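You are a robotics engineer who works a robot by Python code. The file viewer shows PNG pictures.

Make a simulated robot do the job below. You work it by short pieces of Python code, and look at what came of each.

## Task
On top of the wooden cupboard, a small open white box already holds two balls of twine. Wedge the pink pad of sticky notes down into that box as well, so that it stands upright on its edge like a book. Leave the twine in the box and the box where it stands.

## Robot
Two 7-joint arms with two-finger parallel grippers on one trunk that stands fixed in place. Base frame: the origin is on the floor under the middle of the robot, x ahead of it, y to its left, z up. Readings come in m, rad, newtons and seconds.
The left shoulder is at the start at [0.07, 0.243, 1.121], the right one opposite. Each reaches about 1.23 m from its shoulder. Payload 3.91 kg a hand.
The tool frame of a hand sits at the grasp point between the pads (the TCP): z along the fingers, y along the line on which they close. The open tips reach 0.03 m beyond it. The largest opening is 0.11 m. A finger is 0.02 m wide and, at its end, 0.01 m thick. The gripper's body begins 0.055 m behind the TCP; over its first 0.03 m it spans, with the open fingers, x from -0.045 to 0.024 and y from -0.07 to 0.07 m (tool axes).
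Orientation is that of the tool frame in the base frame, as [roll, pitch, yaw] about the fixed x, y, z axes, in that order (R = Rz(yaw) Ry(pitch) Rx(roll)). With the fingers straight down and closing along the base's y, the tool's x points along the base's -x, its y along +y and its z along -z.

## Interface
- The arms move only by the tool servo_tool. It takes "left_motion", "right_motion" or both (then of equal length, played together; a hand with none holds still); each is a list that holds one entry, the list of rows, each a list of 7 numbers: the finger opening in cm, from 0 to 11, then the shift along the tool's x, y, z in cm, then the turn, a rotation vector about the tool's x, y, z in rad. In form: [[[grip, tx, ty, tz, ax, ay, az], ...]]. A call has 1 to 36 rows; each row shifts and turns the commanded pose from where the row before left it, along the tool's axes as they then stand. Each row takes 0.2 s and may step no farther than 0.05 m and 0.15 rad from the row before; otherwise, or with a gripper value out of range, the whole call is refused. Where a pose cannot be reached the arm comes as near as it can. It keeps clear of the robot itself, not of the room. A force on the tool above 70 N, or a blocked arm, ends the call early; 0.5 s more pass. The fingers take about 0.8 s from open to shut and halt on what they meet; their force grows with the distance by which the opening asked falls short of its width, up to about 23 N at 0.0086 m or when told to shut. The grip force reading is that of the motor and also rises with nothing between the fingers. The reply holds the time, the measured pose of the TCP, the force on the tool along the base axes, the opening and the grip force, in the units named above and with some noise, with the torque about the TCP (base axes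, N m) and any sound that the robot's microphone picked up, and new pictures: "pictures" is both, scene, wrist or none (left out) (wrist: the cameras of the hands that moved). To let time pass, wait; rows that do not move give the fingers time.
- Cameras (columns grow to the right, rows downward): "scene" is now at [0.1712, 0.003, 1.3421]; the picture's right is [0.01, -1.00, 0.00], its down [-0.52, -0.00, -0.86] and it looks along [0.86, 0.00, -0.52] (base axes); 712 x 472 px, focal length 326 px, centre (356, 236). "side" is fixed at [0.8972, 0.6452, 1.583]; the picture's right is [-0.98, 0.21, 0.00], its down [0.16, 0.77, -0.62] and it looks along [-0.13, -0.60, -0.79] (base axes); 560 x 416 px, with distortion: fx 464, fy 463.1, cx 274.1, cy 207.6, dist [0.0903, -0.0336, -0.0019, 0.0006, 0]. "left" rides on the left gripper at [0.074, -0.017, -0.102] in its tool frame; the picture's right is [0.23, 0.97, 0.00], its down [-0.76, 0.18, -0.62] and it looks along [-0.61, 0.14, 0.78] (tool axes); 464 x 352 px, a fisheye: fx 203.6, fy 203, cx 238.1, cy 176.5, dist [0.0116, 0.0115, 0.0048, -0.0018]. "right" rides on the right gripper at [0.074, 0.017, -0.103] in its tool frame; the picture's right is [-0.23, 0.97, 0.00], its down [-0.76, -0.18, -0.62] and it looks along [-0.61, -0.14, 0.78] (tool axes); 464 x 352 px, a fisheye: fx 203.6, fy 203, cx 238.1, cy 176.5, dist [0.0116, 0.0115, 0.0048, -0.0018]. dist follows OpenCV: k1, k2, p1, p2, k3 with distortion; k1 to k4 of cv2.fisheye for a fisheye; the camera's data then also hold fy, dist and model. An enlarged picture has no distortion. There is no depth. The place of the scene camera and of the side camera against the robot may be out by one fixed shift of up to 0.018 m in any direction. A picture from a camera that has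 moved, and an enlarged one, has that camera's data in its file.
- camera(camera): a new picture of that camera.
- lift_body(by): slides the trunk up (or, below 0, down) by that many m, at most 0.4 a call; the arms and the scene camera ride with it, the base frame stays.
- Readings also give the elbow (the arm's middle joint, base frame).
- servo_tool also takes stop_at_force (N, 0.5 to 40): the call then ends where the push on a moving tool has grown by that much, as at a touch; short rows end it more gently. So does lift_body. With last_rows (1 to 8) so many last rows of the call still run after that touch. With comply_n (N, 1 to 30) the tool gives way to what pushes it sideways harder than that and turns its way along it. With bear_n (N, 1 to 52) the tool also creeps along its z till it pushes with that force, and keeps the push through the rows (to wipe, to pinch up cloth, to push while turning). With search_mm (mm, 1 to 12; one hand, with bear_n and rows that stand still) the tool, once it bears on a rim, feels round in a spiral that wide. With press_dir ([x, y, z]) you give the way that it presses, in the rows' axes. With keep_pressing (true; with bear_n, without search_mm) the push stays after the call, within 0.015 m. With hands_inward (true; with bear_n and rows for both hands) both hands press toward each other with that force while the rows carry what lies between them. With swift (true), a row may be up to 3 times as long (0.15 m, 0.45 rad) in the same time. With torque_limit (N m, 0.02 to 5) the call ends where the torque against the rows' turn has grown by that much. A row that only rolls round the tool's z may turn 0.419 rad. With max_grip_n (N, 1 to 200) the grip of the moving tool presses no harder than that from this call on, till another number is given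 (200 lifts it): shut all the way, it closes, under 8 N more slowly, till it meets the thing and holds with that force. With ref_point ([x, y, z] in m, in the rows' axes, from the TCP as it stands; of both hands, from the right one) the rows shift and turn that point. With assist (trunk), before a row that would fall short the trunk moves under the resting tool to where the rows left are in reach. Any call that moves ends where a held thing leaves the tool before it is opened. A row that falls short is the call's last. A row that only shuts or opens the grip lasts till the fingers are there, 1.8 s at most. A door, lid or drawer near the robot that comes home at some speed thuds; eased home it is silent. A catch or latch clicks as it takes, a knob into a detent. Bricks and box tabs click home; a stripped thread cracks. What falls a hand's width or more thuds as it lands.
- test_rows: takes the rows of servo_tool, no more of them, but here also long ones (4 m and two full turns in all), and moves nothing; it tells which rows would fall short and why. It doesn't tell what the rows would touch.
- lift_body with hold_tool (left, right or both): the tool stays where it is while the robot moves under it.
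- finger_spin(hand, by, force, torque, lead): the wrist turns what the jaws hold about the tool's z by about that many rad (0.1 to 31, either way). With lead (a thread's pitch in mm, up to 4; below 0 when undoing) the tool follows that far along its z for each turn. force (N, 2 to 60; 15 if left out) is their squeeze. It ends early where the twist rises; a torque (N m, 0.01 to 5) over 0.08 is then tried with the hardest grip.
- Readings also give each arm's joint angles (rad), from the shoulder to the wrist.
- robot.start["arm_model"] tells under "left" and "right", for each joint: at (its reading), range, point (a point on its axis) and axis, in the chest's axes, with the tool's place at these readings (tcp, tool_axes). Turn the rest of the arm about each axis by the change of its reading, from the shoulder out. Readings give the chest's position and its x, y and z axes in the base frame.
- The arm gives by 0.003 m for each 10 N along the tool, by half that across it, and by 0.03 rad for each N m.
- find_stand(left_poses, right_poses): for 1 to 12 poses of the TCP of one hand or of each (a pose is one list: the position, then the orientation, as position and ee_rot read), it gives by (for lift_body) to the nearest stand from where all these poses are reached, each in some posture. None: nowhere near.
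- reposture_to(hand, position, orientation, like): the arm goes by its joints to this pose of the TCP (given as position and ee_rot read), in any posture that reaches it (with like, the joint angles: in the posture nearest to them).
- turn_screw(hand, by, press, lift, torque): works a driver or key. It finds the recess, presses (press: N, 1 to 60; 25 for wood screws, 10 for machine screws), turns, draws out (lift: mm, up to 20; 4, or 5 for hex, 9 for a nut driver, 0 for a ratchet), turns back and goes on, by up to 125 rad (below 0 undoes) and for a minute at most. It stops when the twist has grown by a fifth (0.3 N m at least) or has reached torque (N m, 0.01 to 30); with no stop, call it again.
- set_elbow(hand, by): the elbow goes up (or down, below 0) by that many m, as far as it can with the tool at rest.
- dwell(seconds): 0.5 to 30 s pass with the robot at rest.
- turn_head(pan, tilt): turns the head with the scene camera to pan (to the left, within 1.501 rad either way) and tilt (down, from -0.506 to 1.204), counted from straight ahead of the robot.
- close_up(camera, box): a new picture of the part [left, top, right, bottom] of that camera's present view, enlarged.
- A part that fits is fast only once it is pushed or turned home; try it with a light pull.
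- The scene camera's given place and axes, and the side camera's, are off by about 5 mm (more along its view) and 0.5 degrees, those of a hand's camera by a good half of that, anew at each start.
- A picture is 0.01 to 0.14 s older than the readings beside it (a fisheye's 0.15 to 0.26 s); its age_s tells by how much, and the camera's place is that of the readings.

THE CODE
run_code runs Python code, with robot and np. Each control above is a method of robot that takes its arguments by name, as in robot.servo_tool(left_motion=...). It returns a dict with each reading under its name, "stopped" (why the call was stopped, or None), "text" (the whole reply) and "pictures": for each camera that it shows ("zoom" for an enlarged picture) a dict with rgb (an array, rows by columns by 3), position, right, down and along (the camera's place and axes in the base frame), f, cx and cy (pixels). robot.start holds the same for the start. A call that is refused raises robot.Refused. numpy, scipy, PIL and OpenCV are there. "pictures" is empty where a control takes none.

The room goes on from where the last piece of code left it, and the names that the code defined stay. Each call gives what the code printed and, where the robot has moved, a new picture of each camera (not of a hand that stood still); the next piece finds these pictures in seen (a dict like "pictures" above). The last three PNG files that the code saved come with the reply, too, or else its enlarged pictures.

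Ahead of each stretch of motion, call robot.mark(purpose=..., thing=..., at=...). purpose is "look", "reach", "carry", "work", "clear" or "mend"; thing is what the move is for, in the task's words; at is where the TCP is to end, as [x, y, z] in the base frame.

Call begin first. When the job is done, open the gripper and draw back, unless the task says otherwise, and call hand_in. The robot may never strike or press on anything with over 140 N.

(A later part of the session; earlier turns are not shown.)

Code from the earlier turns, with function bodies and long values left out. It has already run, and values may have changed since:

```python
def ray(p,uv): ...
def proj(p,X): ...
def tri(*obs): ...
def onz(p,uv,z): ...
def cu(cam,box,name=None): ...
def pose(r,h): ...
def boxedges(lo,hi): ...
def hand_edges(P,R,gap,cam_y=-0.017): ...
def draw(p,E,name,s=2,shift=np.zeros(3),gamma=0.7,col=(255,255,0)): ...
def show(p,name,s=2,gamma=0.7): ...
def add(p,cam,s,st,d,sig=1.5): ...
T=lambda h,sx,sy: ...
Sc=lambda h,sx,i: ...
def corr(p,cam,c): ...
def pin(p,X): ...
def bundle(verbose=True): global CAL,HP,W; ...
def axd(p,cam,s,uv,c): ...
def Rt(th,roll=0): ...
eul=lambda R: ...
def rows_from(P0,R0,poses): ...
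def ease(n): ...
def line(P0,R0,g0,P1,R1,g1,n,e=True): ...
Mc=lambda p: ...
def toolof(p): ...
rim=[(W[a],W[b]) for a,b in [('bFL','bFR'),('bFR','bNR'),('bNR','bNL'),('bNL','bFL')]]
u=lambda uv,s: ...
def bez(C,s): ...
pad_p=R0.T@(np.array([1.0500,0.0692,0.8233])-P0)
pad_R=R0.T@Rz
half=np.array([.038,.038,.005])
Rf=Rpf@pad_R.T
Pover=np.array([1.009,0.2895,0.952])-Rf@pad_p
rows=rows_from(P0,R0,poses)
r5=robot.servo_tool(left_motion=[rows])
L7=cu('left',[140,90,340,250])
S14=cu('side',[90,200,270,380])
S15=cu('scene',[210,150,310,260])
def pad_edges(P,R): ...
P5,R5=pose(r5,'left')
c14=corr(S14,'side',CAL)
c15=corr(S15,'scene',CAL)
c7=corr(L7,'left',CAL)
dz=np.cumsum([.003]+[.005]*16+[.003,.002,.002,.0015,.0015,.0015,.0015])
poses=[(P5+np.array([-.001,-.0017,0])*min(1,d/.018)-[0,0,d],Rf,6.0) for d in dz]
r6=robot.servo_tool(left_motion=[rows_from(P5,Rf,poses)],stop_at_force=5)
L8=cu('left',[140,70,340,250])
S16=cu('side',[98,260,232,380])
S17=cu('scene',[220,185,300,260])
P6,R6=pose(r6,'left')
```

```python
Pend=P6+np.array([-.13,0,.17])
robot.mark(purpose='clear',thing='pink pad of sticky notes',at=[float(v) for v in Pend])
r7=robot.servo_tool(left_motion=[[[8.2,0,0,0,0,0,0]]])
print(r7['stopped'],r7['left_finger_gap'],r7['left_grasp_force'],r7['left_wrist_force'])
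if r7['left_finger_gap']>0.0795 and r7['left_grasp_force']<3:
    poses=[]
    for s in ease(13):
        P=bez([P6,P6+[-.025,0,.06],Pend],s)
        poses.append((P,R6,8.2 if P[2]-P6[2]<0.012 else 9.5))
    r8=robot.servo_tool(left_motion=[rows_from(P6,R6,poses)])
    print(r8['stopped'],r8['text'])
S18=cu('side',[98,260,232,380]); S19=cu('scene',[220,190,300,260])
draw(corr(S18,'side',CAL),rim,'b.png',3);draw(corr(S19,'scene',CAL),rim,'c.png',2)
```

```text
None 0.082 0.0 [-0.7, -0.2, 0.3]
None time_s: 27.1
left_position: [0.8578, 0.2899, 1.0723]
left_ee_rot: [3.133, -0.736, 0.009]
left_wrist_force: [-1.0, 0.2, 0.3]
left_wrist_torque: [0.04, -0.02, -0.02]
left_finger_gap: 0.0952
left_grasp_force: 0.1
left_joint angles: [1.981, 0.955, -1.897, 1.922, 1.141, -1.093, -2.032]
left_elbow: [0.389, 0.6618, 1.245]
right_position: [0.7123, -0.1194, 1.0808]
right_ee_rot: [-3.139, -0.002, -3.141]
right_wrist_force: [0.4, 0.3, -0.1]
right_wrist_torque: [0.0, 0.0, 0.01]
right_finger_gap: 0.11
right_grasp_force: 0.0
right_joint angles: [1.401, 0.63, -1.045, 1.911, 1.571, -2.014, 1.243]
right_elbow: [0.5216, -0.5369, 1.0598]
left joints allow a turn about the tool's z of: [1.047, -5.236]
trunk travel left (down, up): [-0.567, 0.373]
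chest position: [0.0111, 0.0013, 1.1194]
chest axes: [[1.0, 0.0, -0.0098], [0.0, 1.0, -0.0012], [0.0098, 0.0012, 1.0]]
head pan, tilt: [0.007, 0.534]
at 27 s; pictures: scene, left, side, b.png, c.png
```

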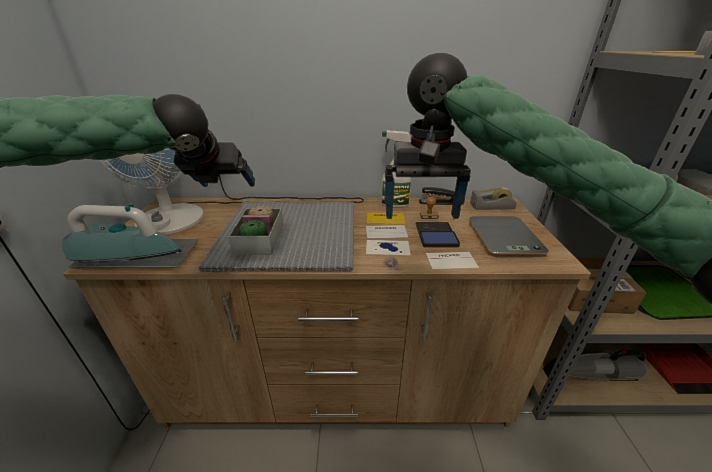

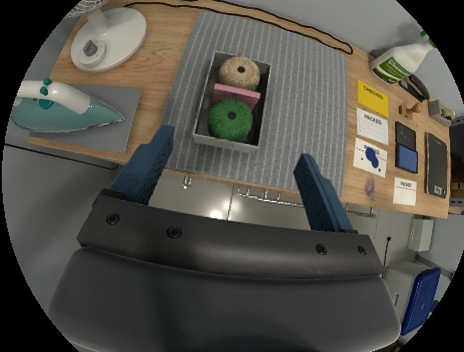

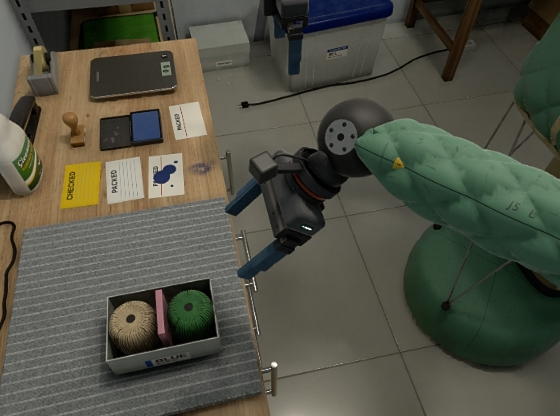

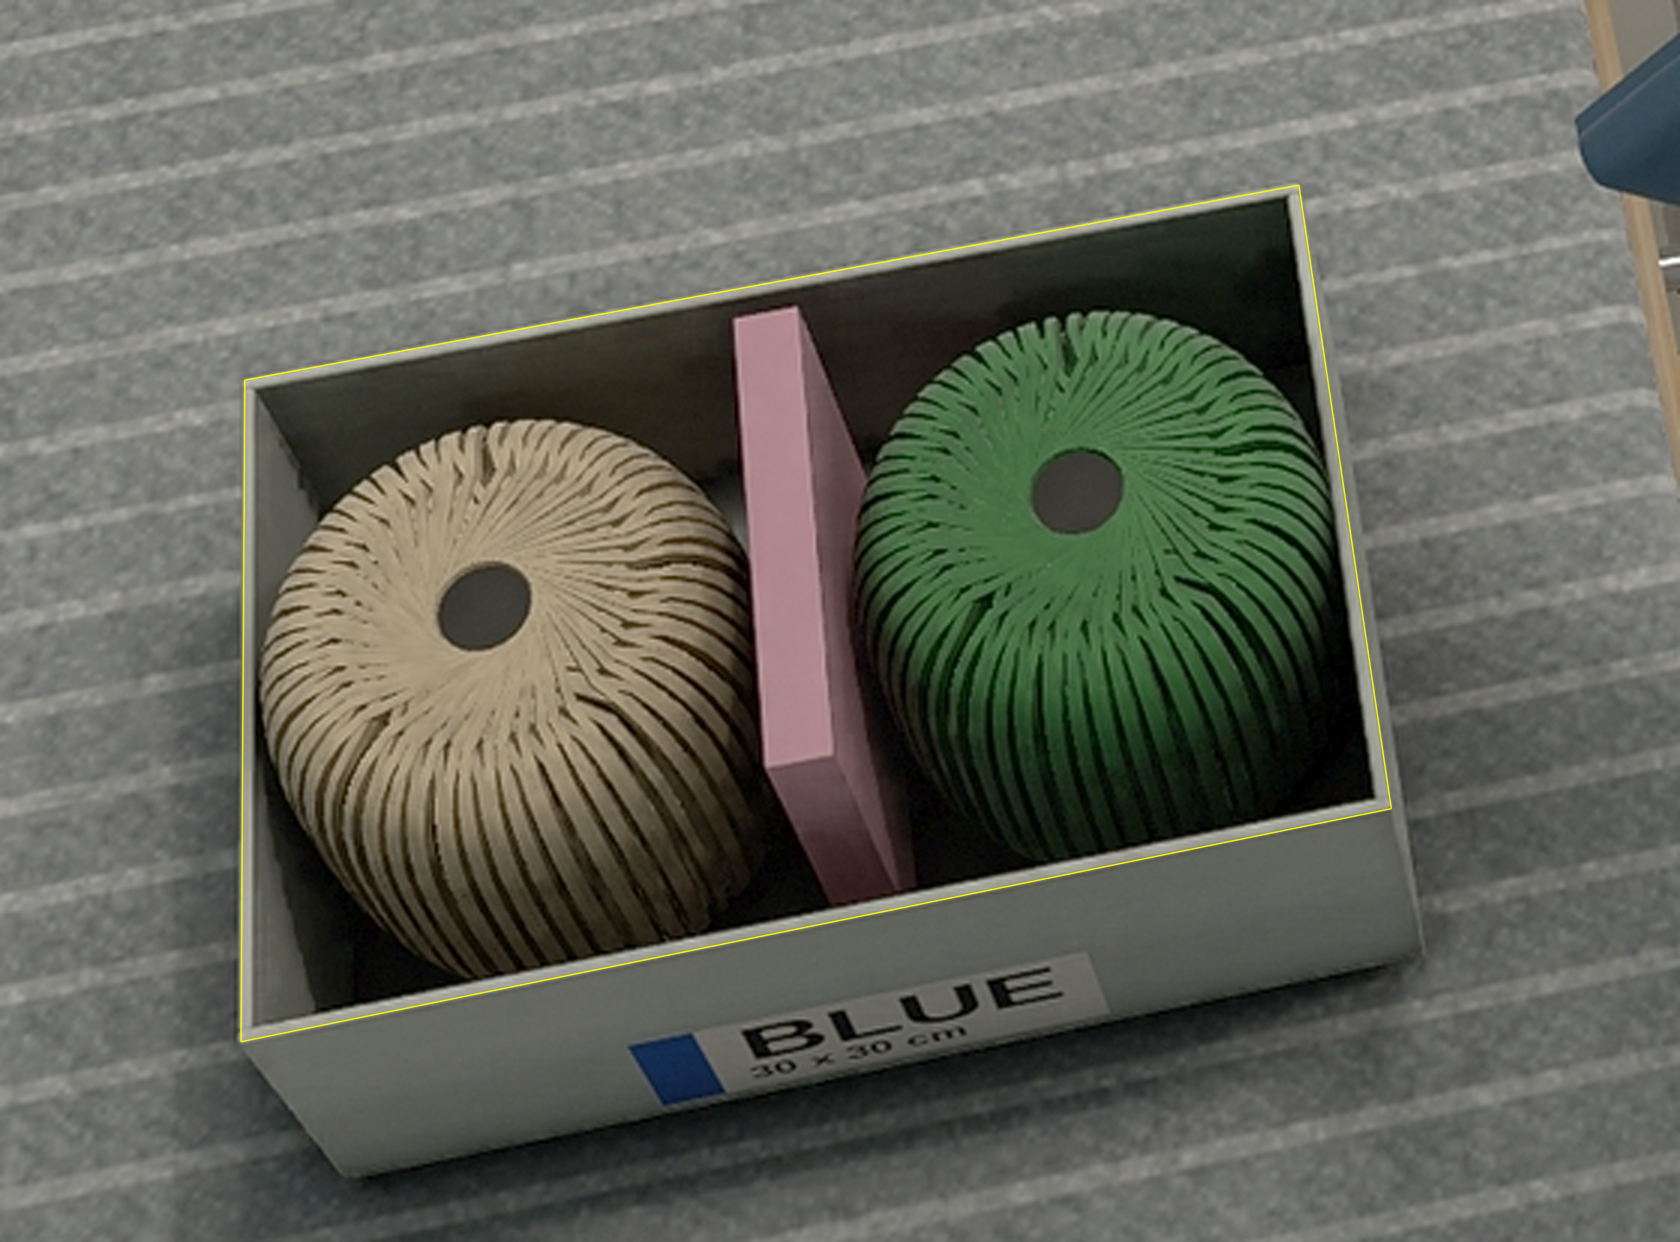

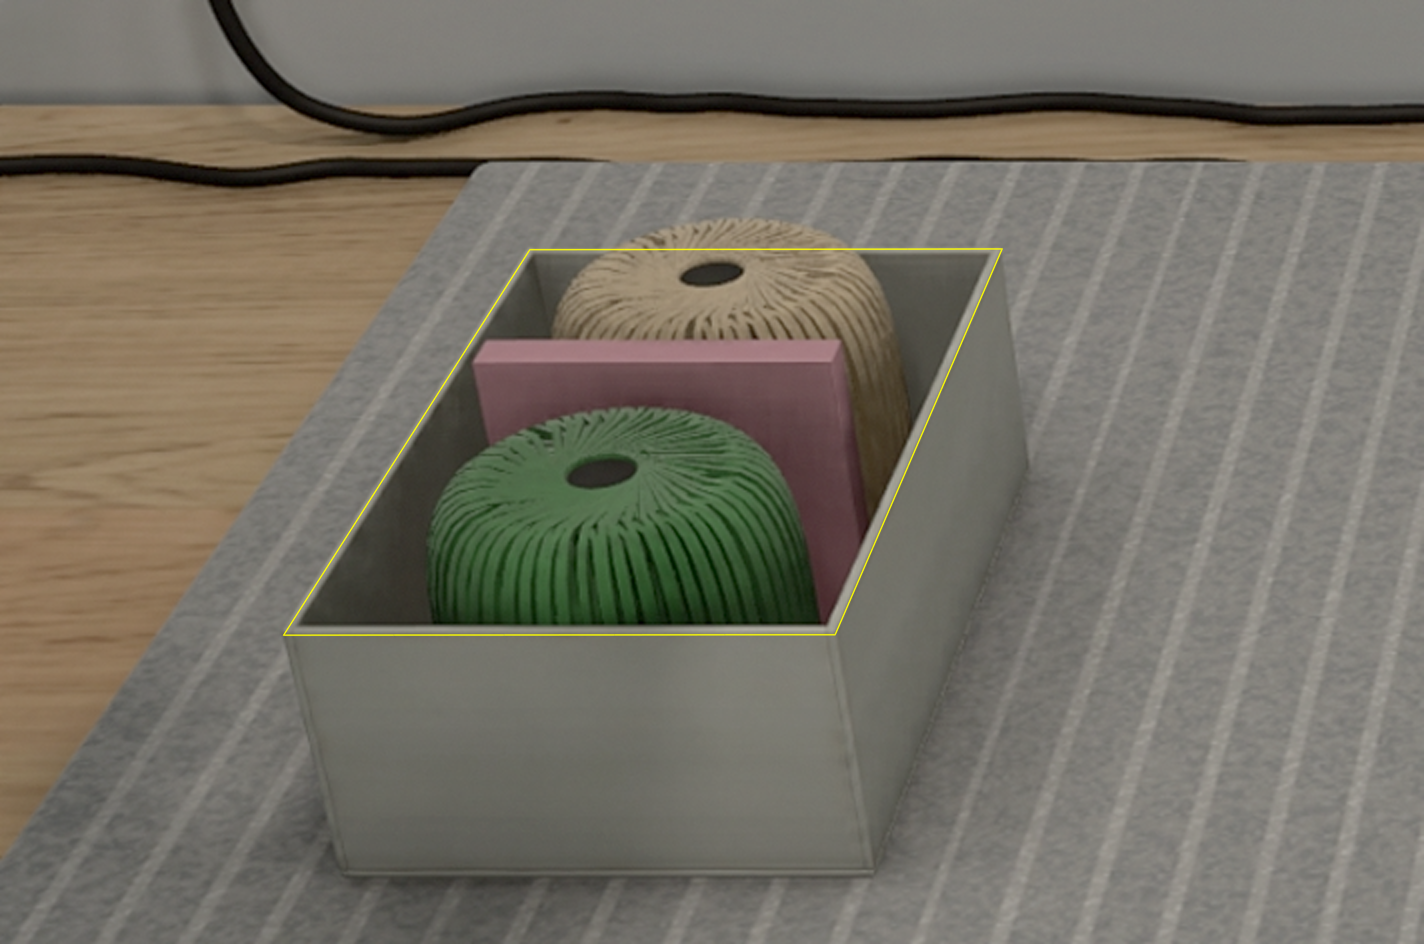

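```python
c18=corr(S18,'side',CAL);c19=corr(S19,'scene',CAL)
tops=[tri((c18,u(a,3)),(c19,u(b,2)))[0] for a,b in [((733,319),(841,340)),((797,307),(833,361)),((834,755),(473,362)),((766,768),(486,340))]]
print(np.array(tops))
o,d=ray(c18,u((896,888),3));X=o+d*(tops[2][1]-o[1])/d[1]
print(X,'lean deg',np.degrees(np.arctan2(tops[2][0]-X[0],tops[2][2]-X[2])))
```

```text
[[1.0137 0.251  0.8958]
 [1.0039 0.2506 0.8957]
 [1.0034 0.3266 0.8957]
 [1.0132 0.3266 0.8959]]
[1.003  0.3266 0.8443] lean deg 0.40424311548964315
at 27 s; pictures: none, as the robot has not moved
```

Request:
hand_in()

```text
Handed in.
```

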